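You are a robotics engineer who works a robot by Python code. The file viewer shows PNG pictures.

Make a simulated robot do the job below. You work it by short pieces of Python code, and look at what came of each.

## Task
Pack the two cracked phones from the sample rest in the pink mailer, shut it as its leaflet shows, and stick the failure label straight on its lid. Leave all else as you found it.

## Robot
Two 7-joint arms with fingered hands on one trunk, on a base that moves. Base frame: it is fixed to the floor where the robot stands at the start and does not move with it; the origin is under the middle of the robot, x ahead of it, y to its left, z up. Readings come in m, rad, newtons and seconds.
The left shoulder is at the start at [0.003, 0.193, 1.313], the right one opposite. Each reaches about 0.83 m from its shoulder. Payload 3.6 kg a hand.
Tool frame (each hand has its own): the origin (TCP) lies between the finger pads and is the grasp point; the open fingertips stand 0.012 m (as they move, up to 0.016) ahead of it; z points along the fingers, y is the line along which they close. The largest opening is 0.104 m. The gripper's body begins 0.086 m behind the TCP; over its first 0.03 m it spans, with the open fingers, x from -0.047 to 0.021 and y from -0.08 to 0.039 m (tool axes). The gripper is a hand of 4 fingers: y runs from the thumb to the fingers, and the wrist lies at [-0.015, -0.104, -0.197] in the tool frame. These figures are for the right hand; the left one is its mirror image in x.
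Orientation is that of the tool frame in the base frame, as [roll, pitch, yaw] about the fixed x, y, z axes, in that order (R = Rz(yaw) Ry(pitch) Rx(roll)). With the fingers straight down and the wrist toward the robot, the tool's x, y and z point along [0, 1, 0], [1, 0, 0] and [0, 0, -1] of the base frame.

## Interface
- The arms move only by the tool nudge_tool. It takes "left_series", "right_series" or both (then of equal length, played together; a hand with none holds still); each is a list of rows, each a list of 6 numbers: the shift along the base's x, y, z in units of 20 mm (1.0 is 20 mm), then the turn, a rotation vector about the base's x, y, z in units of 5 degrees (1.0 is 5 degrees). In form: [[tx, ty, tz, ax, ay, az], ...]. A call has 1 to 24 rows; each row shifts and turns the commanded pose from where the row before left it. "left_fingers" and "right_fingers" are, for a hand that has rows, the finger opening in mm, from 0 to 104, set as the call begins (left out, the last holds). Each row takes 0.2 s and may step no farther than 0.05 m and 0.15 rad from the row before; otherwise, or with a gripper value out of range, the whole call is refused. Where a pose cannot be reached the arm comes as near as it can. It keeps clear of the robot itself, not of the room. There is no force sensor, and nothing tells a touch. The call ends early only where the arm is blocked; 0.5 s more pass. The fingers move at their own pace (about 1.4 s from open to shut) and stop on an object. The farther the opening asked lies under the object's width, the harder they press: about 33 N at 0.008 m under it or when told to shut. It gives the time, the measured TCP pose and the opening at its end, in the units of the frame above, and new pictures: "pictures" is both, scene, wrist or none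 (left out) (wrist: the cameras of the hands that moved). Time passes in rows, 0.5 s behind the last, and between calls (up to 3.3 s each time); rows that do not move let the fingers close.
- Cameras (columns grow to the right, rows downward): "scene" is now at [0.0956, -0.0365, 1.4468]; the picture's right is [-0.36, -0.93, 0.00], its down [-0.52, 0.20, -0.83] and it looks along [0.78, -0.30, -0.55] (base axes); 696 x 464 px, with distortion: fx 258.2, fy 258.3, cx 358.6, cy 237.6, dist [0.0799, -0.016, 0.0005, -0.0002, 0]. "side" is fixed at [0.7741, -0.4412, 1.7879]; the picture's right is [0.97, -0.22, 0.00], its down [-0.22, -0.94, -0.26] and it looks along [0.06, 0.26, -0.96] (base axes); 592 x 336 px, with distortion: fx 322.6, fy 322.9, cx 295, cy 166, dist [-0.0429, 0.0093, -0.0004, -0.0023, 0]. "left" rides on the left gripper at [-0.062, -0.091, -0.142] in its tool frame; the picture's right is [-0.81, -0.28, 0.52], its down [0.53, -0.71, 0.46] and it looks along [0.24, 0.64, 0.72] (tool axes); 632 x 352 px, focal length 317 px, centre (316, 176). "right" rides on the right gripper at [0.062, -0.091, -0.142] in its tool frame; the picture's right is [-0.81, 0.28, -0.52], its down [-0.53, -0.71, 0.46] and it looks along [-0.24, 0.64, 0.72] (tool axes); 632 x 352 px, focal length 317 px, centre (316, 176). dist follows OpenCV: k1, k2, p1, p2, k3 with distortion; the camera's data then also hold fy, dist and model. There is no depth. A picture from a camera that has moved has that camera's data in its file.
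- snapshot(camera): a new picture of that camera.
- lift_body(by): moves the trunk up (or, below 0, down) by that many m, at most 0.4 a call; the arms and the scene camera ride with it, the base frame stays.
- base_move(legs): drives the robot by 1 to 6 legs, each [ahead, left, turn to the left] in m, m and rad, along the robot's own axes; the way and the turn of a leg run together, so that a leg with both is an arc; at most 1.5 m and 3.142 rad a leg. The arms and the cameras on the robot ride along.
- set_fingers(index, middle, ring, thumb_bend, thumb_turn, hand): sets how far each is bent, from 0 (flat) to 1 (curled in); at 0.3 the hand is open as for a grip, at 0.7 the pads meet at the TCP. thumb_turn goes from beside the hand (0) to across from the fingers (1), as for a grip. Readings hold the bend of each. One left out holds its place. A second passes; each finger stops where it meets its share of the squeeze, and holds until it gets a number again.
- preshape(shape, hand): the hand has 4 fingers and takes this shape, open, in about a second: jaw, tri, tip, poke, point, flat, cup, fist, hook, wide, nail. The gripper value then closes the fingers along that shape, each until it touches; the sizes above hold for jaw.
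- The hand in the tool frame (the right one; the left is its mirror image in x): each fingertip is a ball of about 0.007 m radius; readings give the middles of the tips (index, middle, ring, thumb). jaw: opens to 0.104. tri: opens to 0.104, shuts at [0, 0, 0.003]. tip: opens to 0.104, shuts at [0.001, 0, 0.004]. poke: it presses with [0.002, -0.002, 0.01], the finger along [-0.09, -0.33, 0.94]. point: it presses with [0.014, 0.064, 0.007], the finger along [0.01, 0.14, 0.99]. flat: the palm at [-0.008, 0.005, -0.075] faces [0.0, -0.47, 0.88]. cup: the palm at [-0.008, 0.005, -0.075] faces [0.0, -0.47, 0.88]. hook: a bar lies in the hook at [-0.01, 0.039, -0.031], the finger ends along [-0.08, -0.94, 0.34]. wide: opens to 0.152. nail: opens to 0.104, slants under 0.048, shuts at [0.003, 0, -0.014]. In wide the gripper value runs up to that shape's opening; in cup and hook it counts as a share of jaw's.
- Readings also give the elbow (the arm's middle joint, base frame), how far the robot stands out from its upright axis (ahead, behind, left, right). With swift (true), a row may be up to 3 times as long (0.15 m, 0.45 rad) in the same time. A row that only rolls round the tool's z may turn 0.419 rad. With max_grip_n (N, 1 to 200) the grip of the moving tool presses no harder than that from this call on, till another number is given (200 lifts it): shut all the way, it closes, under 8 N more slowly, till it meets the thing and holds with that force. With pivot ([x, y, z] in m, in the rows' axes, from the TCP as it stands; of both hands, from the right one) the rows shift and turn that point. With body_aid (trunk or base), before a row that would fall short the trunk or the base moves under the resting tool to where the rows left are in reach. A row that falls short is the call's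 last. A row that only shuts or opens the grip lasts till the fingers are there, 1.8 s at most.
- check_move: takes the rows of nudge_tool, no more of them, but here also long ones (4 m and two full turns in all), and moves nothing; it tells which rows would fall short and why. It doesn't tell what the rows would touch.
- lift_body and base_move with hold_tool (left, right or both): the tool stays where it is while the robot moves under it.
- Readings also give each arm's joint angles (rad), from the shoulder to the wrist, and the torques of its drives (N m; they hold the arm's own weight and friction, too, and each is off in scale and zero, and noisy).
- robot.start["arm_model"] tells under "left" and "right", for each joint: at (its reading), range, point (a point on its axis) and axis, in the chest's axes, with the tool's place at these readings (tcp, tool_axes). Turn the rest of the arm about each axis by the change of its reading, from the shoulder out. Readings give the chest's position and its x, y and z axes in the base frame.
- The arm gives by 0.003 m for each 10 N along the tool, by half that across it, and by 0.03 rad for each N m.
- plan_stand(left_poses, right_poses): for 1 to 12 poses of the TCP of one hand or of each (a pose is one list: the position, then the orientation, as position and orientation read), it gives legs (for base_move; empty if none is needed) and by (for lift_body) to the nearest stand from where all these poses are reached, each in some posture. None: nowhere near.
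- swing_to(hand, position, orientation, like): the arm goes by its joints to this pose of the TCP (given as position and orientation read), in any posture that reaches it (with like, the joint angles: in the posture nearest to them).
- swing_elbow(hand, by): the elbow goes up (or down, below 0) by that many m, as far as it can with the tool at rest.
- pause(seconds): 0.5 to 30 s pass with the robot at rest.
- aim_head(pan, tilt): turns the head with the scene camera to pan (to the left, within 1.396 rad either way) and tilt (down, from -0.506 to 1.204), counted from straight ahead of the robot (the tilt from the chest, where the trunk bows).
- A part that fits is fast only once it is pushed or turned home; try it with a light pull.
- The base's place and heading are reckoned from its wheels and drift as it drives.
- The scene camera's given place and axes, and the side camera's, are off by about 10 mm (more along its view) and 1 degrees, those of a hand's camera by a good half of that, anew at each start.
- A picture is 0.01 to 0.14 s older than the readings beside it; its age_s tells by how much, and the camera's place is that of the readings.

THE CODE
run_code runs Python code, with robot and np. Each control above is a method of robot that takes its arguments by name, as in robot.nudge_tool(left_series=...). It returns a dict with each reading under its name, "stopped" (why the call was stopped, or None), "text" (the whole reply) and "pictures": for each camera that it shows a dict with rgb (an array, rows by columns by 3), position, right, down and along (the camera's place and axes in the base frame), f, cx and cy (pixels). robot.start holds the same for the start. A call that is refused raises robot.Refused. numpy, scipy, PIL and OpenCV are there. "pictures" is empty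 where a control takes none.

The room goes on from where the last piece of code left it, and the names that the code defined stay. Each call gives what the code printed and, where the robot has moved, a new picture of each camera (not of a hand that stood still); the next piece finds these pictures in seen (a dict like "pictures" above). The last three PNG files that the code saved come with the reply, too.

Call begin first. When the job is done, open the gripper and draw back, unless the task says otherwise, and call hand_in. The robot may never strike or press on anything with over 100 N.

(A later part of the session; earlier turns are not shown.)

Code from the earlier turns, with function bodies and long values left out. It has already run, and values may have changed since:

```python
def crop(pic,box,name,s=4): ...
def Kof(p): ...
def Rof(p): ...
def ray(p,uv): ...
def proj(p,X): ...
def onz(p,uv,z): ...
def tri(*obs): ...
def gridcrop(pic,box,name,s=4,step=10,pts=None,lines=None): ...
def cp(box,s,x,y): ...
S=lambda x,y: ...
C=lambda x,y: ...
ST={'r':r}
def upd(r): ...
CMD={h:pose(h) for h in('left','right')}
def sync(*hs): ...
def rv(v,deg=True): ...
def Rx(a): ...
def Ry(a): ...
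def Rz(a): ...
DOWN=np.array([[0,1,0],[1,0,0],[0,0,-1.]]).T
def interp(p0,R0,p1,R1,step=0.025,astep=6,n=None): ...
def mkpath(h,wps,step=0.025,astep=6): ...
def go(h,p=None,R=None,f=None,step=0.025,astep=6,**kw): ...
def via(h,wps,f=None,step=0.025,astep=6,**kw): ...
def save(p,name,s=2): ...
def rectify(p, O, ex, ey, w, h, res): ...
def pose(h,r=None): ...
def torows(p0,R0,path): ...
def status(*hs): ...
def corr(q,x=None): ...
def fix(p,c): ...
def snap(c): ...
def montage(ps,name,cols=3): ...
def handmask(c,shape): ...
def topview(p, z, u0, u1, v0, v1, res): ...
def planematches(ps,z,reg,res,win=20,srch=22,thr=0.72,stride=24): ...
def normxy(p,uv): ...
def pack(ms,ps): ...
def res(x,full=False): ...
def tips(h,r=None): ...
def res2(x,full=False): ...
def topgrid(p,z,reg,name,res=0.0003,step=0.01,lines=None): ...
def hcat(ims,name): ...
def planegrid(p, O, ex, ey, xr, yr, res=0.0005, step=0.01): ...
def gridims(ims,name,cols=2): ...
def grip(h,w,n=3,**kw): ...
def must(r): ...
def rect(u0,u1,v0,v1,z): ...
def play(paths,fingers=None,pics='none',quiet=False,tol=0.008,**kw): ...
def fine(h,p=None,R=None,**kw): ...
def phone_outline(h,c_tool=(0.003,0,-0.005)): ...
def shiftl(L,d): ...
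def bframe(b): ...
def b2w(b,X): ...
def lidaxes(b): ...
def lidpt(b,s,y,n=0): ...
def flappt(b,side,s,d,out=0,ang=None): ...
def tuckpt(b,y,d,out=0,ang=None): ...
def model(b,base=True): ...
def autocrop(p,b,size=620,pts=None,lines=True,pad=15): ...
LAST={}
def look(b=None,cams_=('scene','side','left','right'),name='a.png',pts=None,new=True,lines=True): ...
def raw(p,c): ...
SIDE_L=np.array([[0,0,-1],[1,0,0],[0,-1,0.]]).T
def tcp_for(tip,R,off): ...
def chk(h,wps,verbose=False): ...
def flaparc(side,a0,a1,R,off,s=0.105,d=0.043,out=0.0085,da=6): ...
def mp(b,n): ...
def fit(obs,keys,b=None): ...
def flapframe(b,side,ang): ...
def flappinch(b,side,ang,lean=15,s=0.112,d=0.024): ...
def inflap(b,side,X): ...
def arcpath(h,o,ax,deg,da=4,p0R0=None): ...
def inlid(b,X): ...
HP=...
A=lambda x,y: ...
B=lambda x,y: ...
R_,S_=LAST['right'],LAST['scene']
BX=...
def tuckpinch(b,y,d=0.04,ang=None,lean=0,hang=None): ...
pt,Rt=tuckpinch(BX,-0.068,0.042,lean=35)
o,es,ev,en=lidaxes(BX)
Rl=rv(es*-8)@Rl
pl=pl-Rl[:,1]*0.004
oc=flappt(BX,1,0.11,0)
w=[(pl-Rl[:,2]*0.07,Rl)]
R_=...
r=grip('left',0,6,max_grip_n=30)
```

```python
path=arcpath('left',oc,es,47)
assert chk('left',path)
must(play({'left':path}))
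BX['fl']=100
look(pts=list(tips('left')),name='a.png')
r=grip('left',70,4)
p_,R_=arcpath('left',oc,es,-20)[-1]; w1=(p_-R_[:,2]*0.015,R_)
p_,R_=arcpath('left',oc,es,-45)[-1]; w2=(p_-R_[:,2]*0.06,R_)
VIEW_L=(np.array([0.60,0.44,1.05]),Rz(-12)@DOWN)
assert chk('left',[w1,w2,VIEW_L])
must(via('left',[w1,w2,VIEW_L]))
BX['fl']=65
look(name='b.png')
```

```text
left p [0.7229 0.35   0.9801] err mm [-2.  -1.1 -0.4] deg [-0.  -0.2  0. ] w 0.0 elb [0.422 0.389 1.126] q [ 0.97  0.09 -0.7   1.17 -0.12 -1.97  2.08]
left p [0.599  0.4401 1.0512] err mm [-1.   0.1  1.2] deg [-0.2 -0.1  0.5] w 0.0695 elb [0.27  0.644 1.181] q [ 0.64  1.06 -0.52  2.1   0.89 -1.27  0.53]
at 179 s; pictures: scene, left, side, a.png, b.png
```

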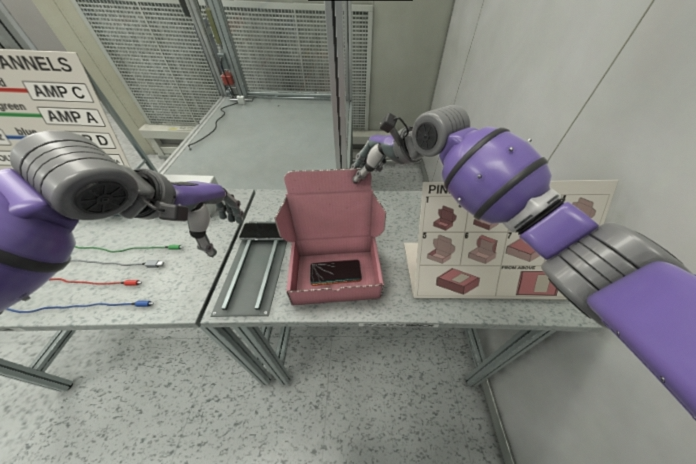

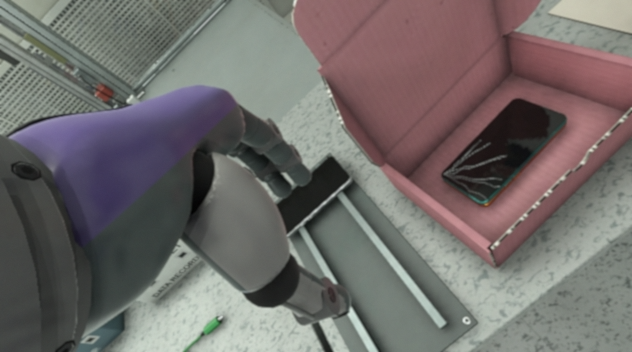

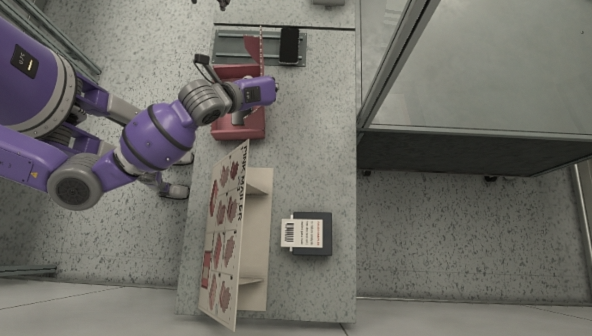

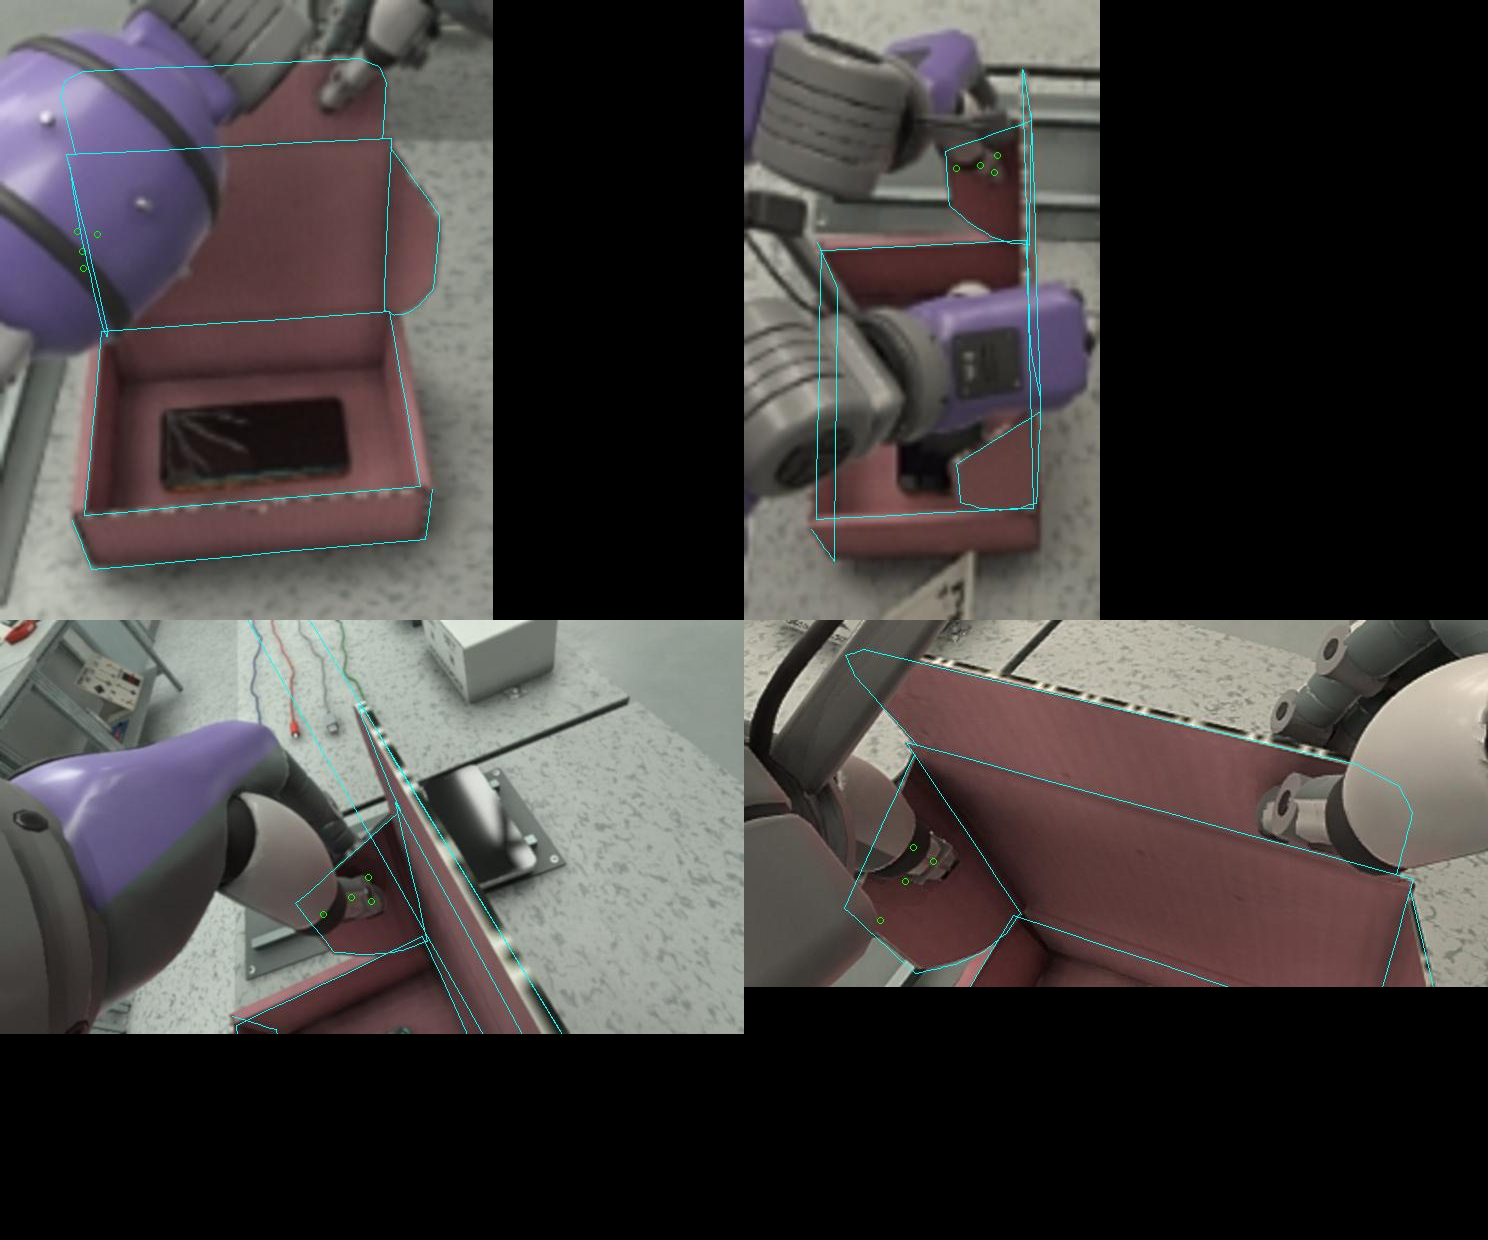

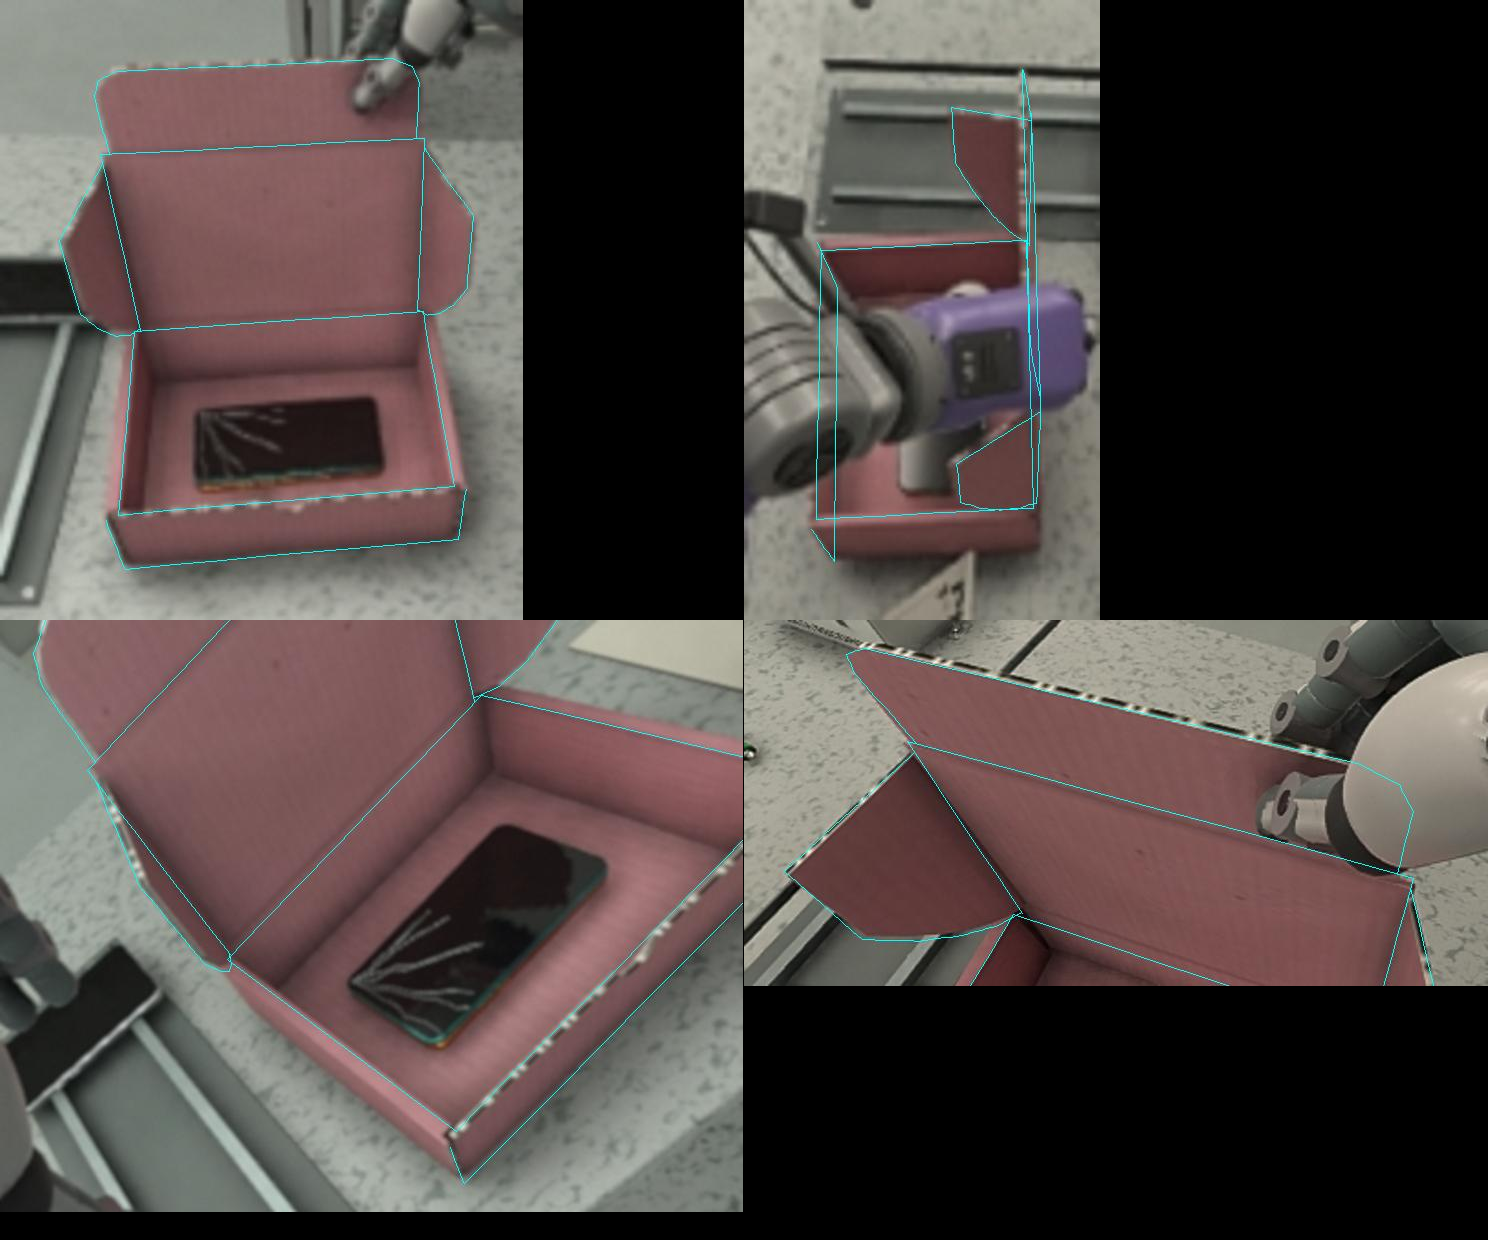

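```python
r=grip('right',45,3)
must(via('right',[(pt-Rt[:,2]*0.06,Rt),([0.62,0.08,1.10],Rx(15)@Rz(10)@DOWN),([0.60,0.05,1.06],Rz(10)@DOWN)]))
upd(robot.preshape(shape='tri',hand='left'))
BX['fl']=66
def tuckpath(b,a0,a1,y=0.0,d=0.04,da=4,lag=12):
    n=max(1,int(np.ceil(abs(a1-a0)/da)))
    return [tuckpinch(b,y,d,a,0,a-lag*a/105) for a in np.linspace(a0,a1,n+1)]
p0_,R0_=tuckpinch(BX,0,0.04)
w=[([0.66,0.33,1.12],R0_),(p0_-R0_[:,2]*0.055,R0_)]
print(chk('left',w+tuckpath(BX,BX['tk'],108,da=10)))
look(name='a.png')
```

```text
right p [0.597  0.0512 1.0617] err mm [-3.   1.2  1.7] deg [0.1 0.2 0.1] w 0.0456 elb [ 0.363 -0.228  1.187] q [ 1.01  0.86 -0.96  2.2   0.72 -1.48  0.94]
True
at 187 s; pictures: scene, right, left, side, a.png
```

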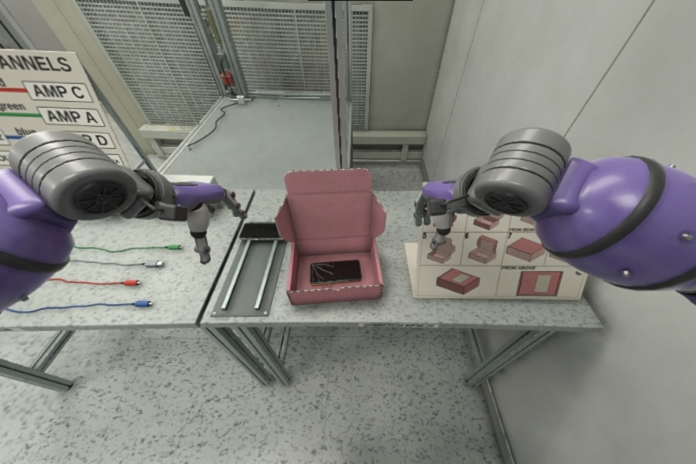

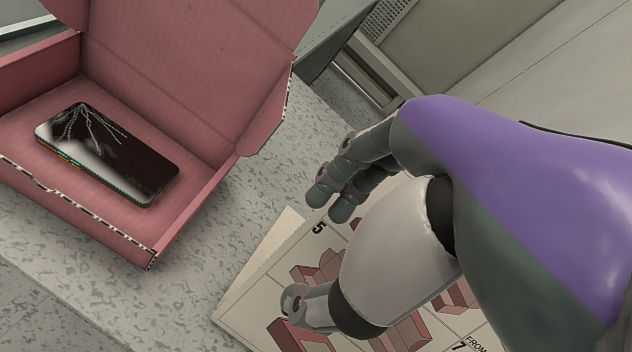

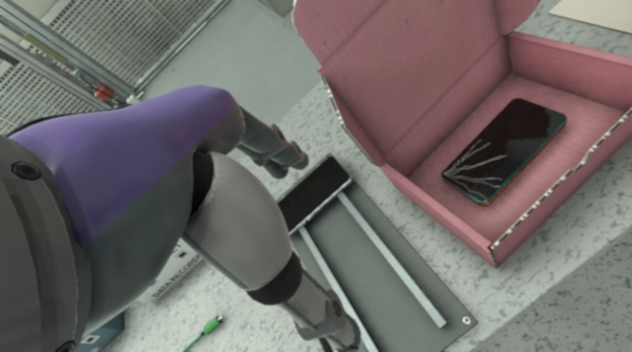

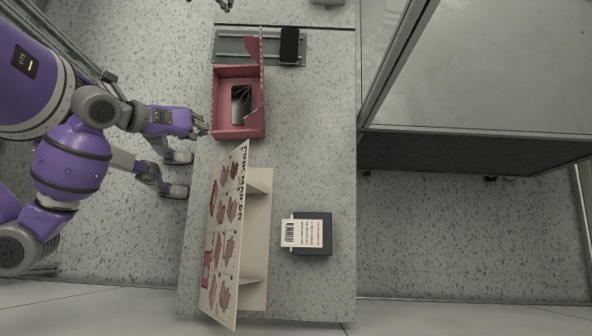

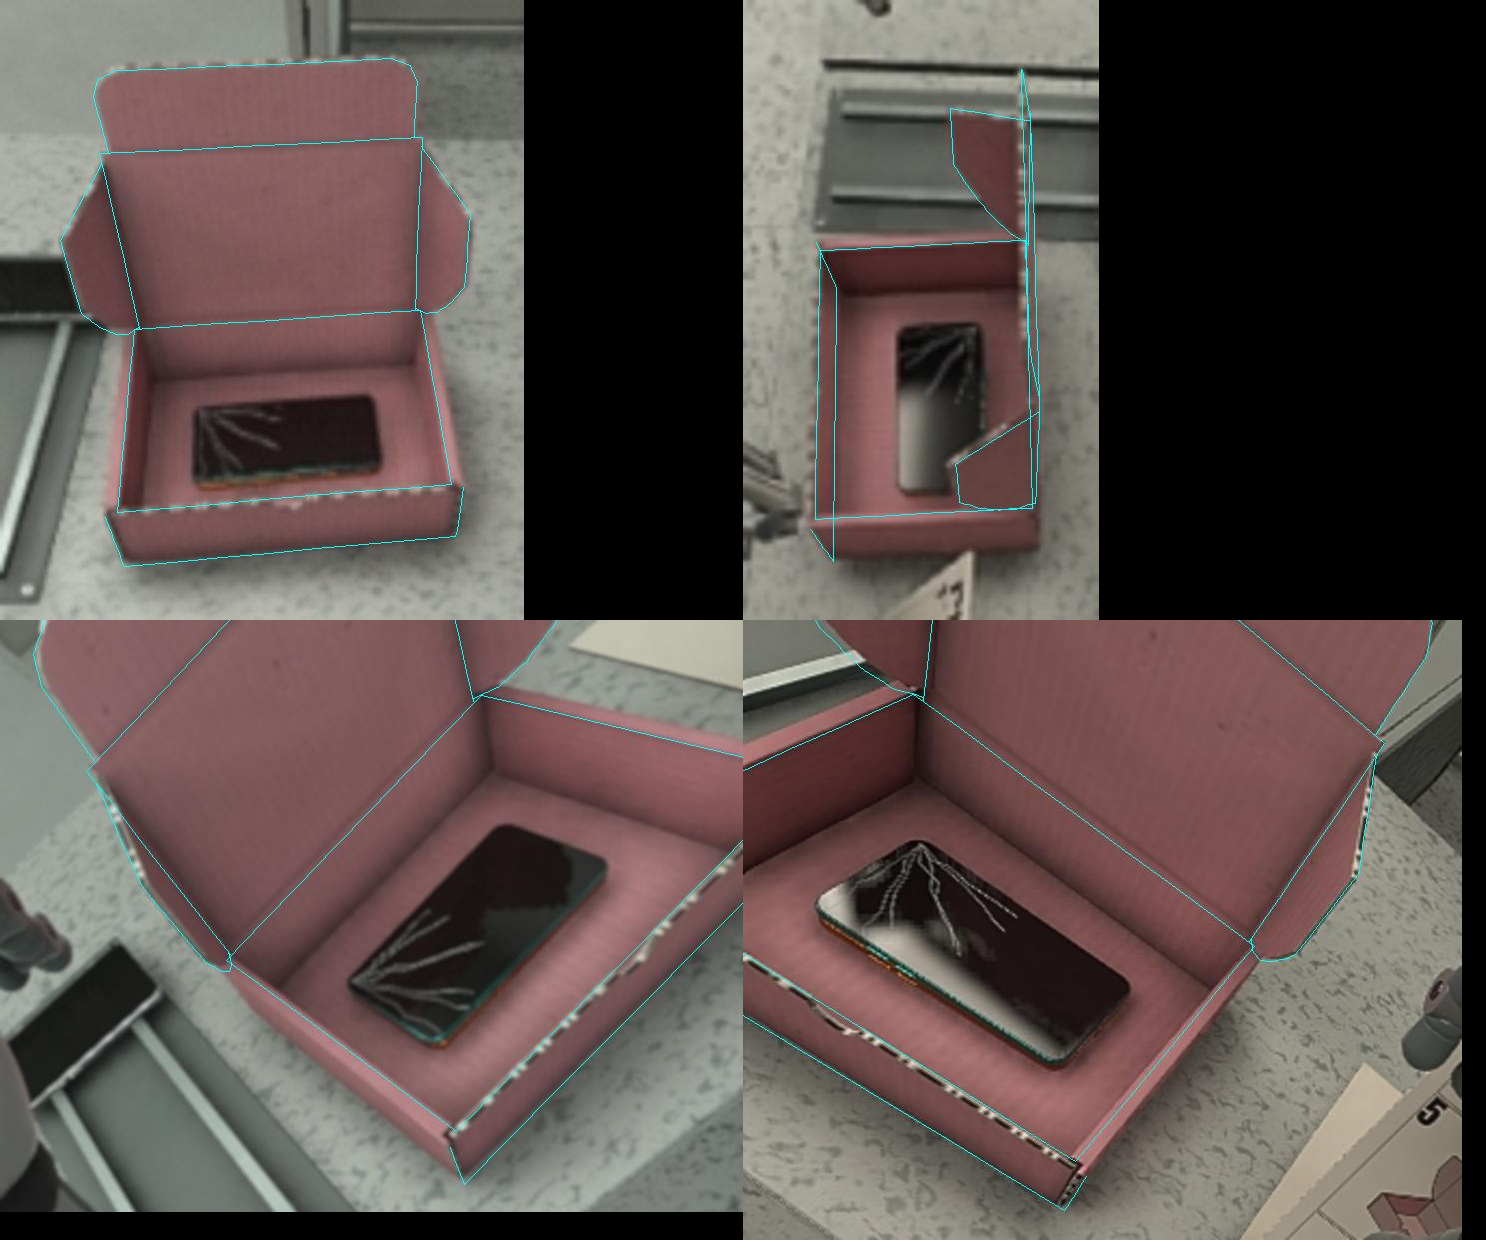

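```python
def hangf(a): return a+np.interp(a,[6,20,50,105],[0,12,8,-10])
def tuckpath(b,a0,a1,y=0.0,d=0.04,da=4):
    n=max(1,int(np.ceil(abs(a1-a0)/da)))
    return [tuckpinch(b,y,d,a,0,hangf(a)) for a in np.linspace(a0,a1,n+1)]
must(via('left',w,f=45))
must(go('left',p0_,R0_,step=0.012))
r=grip('left',0,6,max_grip_n=25); print(r['left_fingertips'])
must(via('left',tuckpath(BX,BX['tk'],50),astep=4))
BX['tk']=50
look(pts=list(tips('left')))
```

```text
left p [0.7595 0.2557 1.115 ] err mm [-3.1  0.4 -1.1] deg [-0.1  0.1  0.2] w 0.0454 elb [0.456 0.44  1.199] q [ 1.25  0.26 -0.85  1.41  0.49 -1.6   0.81]
left p [0.7615 0.2555 1.0596] err mm [-1.3  0.2 -1.5] deg [-0.1  0.1  0.2] w 0.0454 elb [0.446 0.437 1.171] q [ 1.16  0.27 -0.87  1.38  0.43 -1.49  0.82]
[[-0.0101, 0.0017, 0.0039], [0.0083, 0.0032, 0.0025], [0.0252, -0.0056, -0.0644], [-0.0003, -0.01, 0.0025]]
left p [0.7341 0.2525 1.053 ] err mm [-1.4 -0.2  3. ] deg [-0.4  0.   0. ] w 0.0001 elb [0.358 0.49  1.085] q [ 0.77  0.44 -1.12  1.77 -0.73 -1.17  1.46]
at 200 s; pictures: scene, left, side, a.png
```

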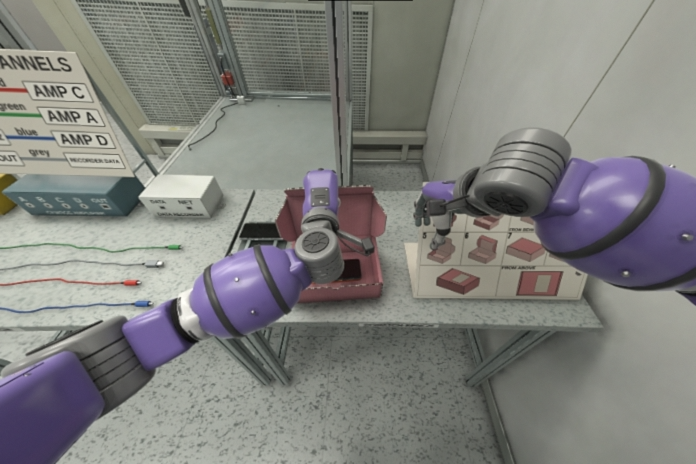

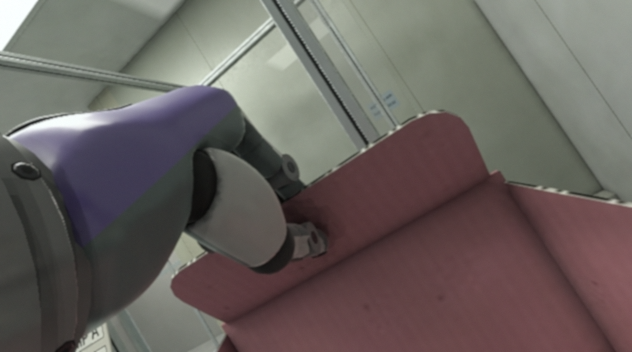

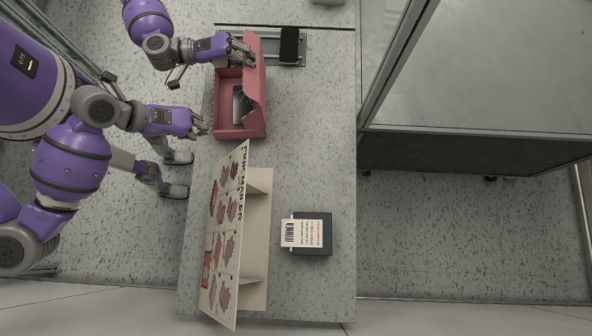

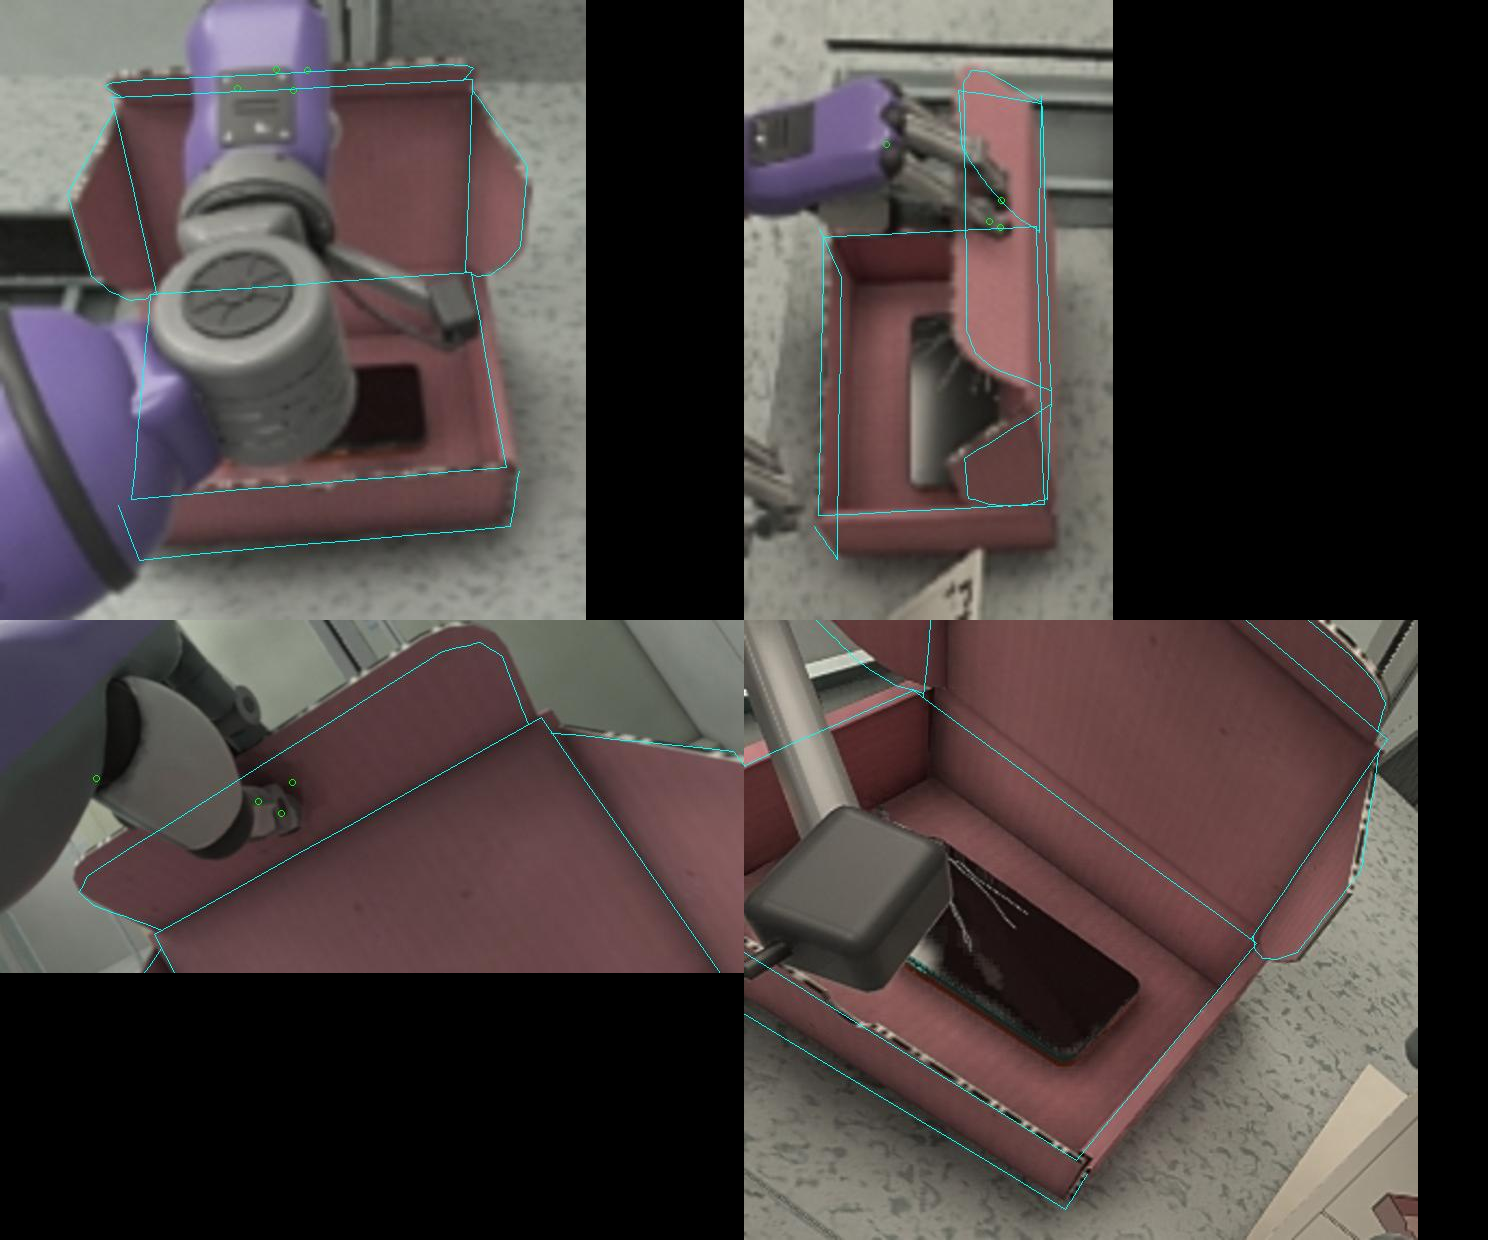

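```python
path=tuckpath(BX,50,108)
assert chk('left',path[::2])
must(via('left',path,astep=4))
BX['tk']=103
look(pts=list(tips('left')))
```

```text
left p [0.7228 0.2514 1.0179] err mm [-1.2 -0.1  5. ] deg [-0.3 -0.9 -0.5] w 0.0001 elb [0.357 0.418 1.06 ] q [ 0.73  0.21 -1.34  0.98 -1.71 -1.48  2.35]
at 204 s; pictures: scene, left, side, a.png
```

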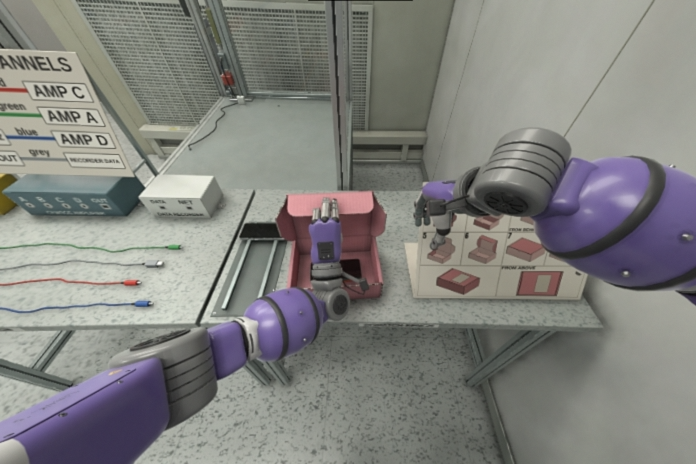

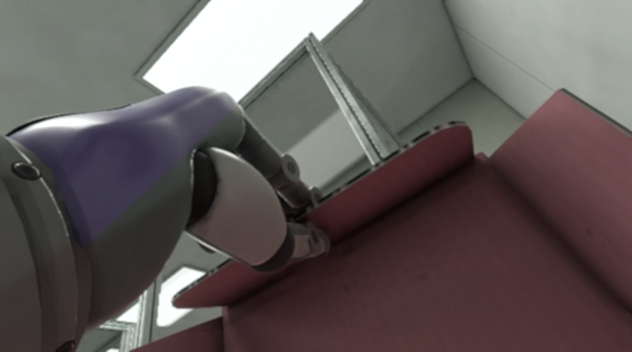

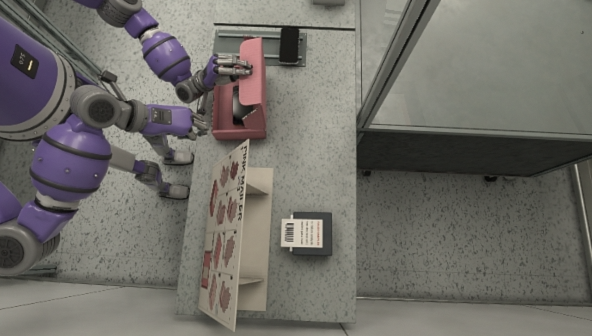

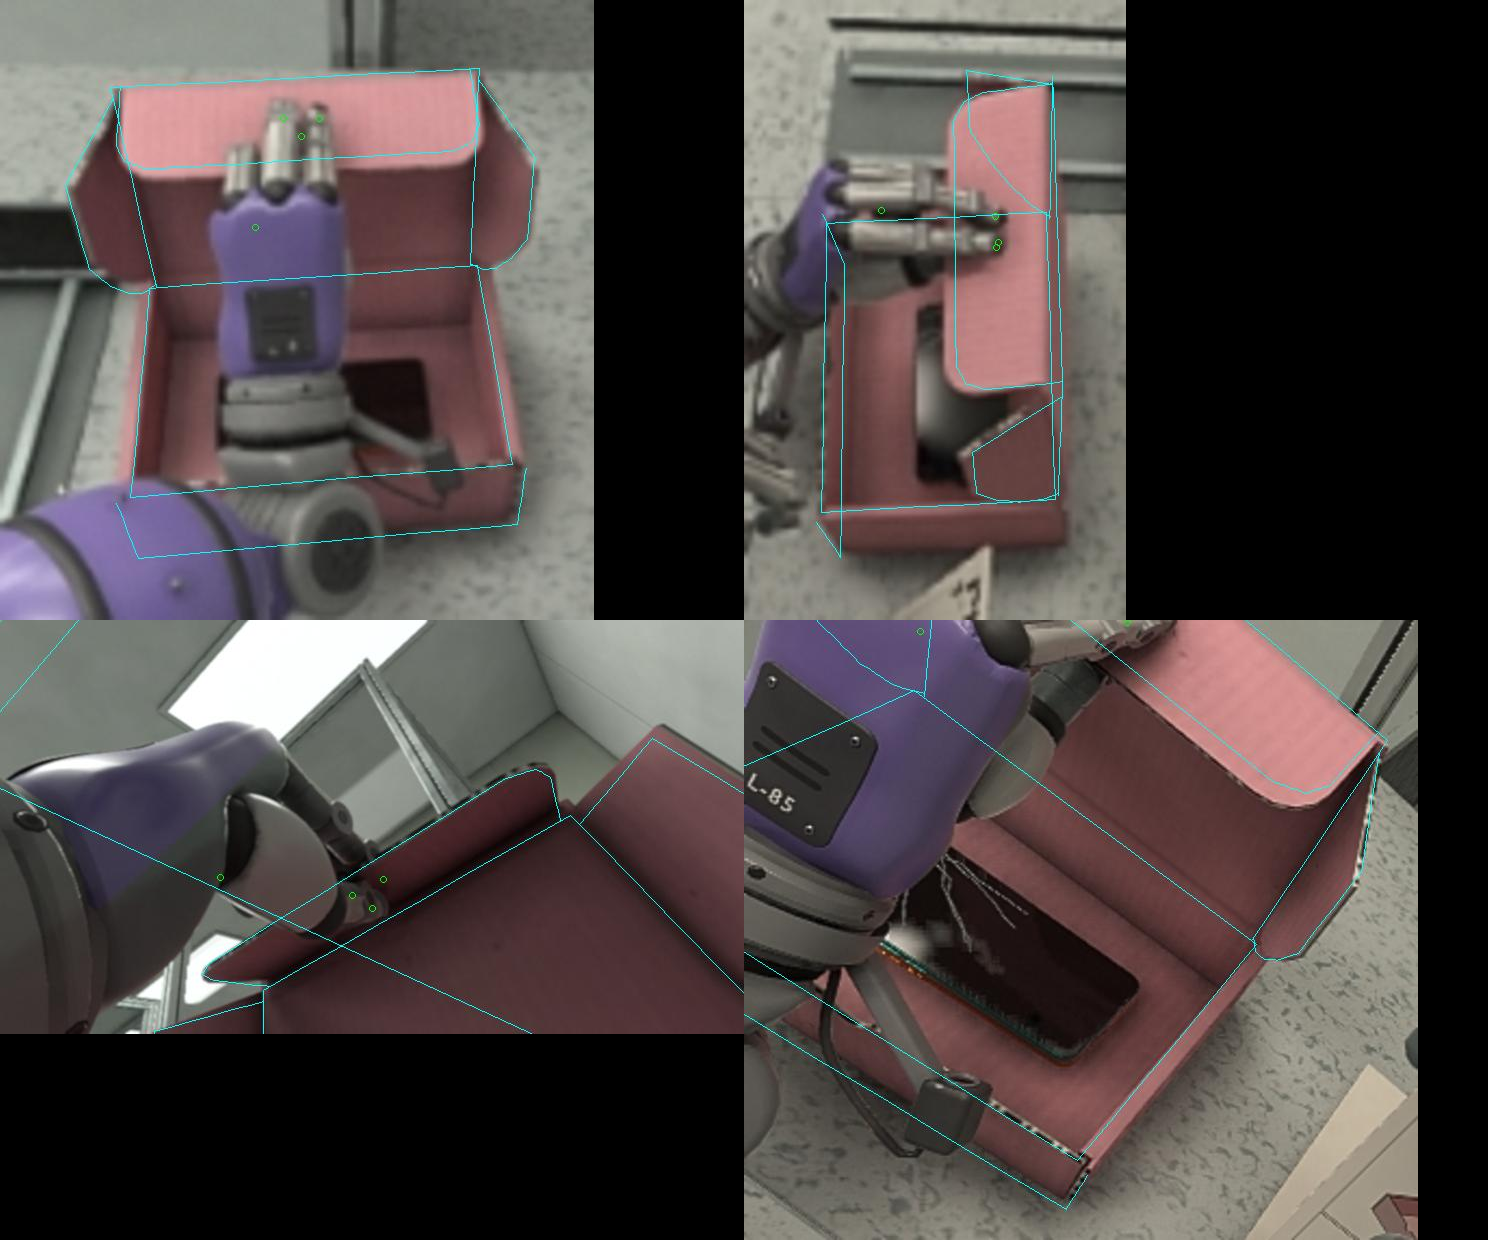

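```python
must(via('left',tuckpath(BX,108,76),astep=4))
r=grip('left',50,4)
p_,R_=CMD['left']
w=[(p_-R_[:,2]*0.05,R_),([0.62,0.36,1.08],Ry(-30)@DOWN),VIEW_L]
assert chk('left',w)
must(via('left',w))
BX.update(tk=70,u=0.749,lid=94)
look()
gridcrop(LAST['right'],(0,0,420,352),'b.png',3)
gridcrop(LAST['left'],(250,0,632,352),'c.png',3)
```

```text
left p [0.7248 0.2515 1.0355] err mm [-0.8 -0.3  0.6] deg [-0.1 -0.4 -0.2] w 0.0001 elb [0.34  0.477 1.067] q [ 0.68  0.4  -1.19  1.56 -1.27 -1.17  1.84]
left p [0.5991 0.4405 1.05  ] err mm [-0.9  0.5  0. ] deg [0.1 0.1 0.4] w 0.0504 elb [0.28  0.66  1.237] q [ 0.96  1.21 -0.94  2.1   0.95 -1.1   0.67]
at 212 s; pictures: scene, left, side, a.png, b.png, c.png
```

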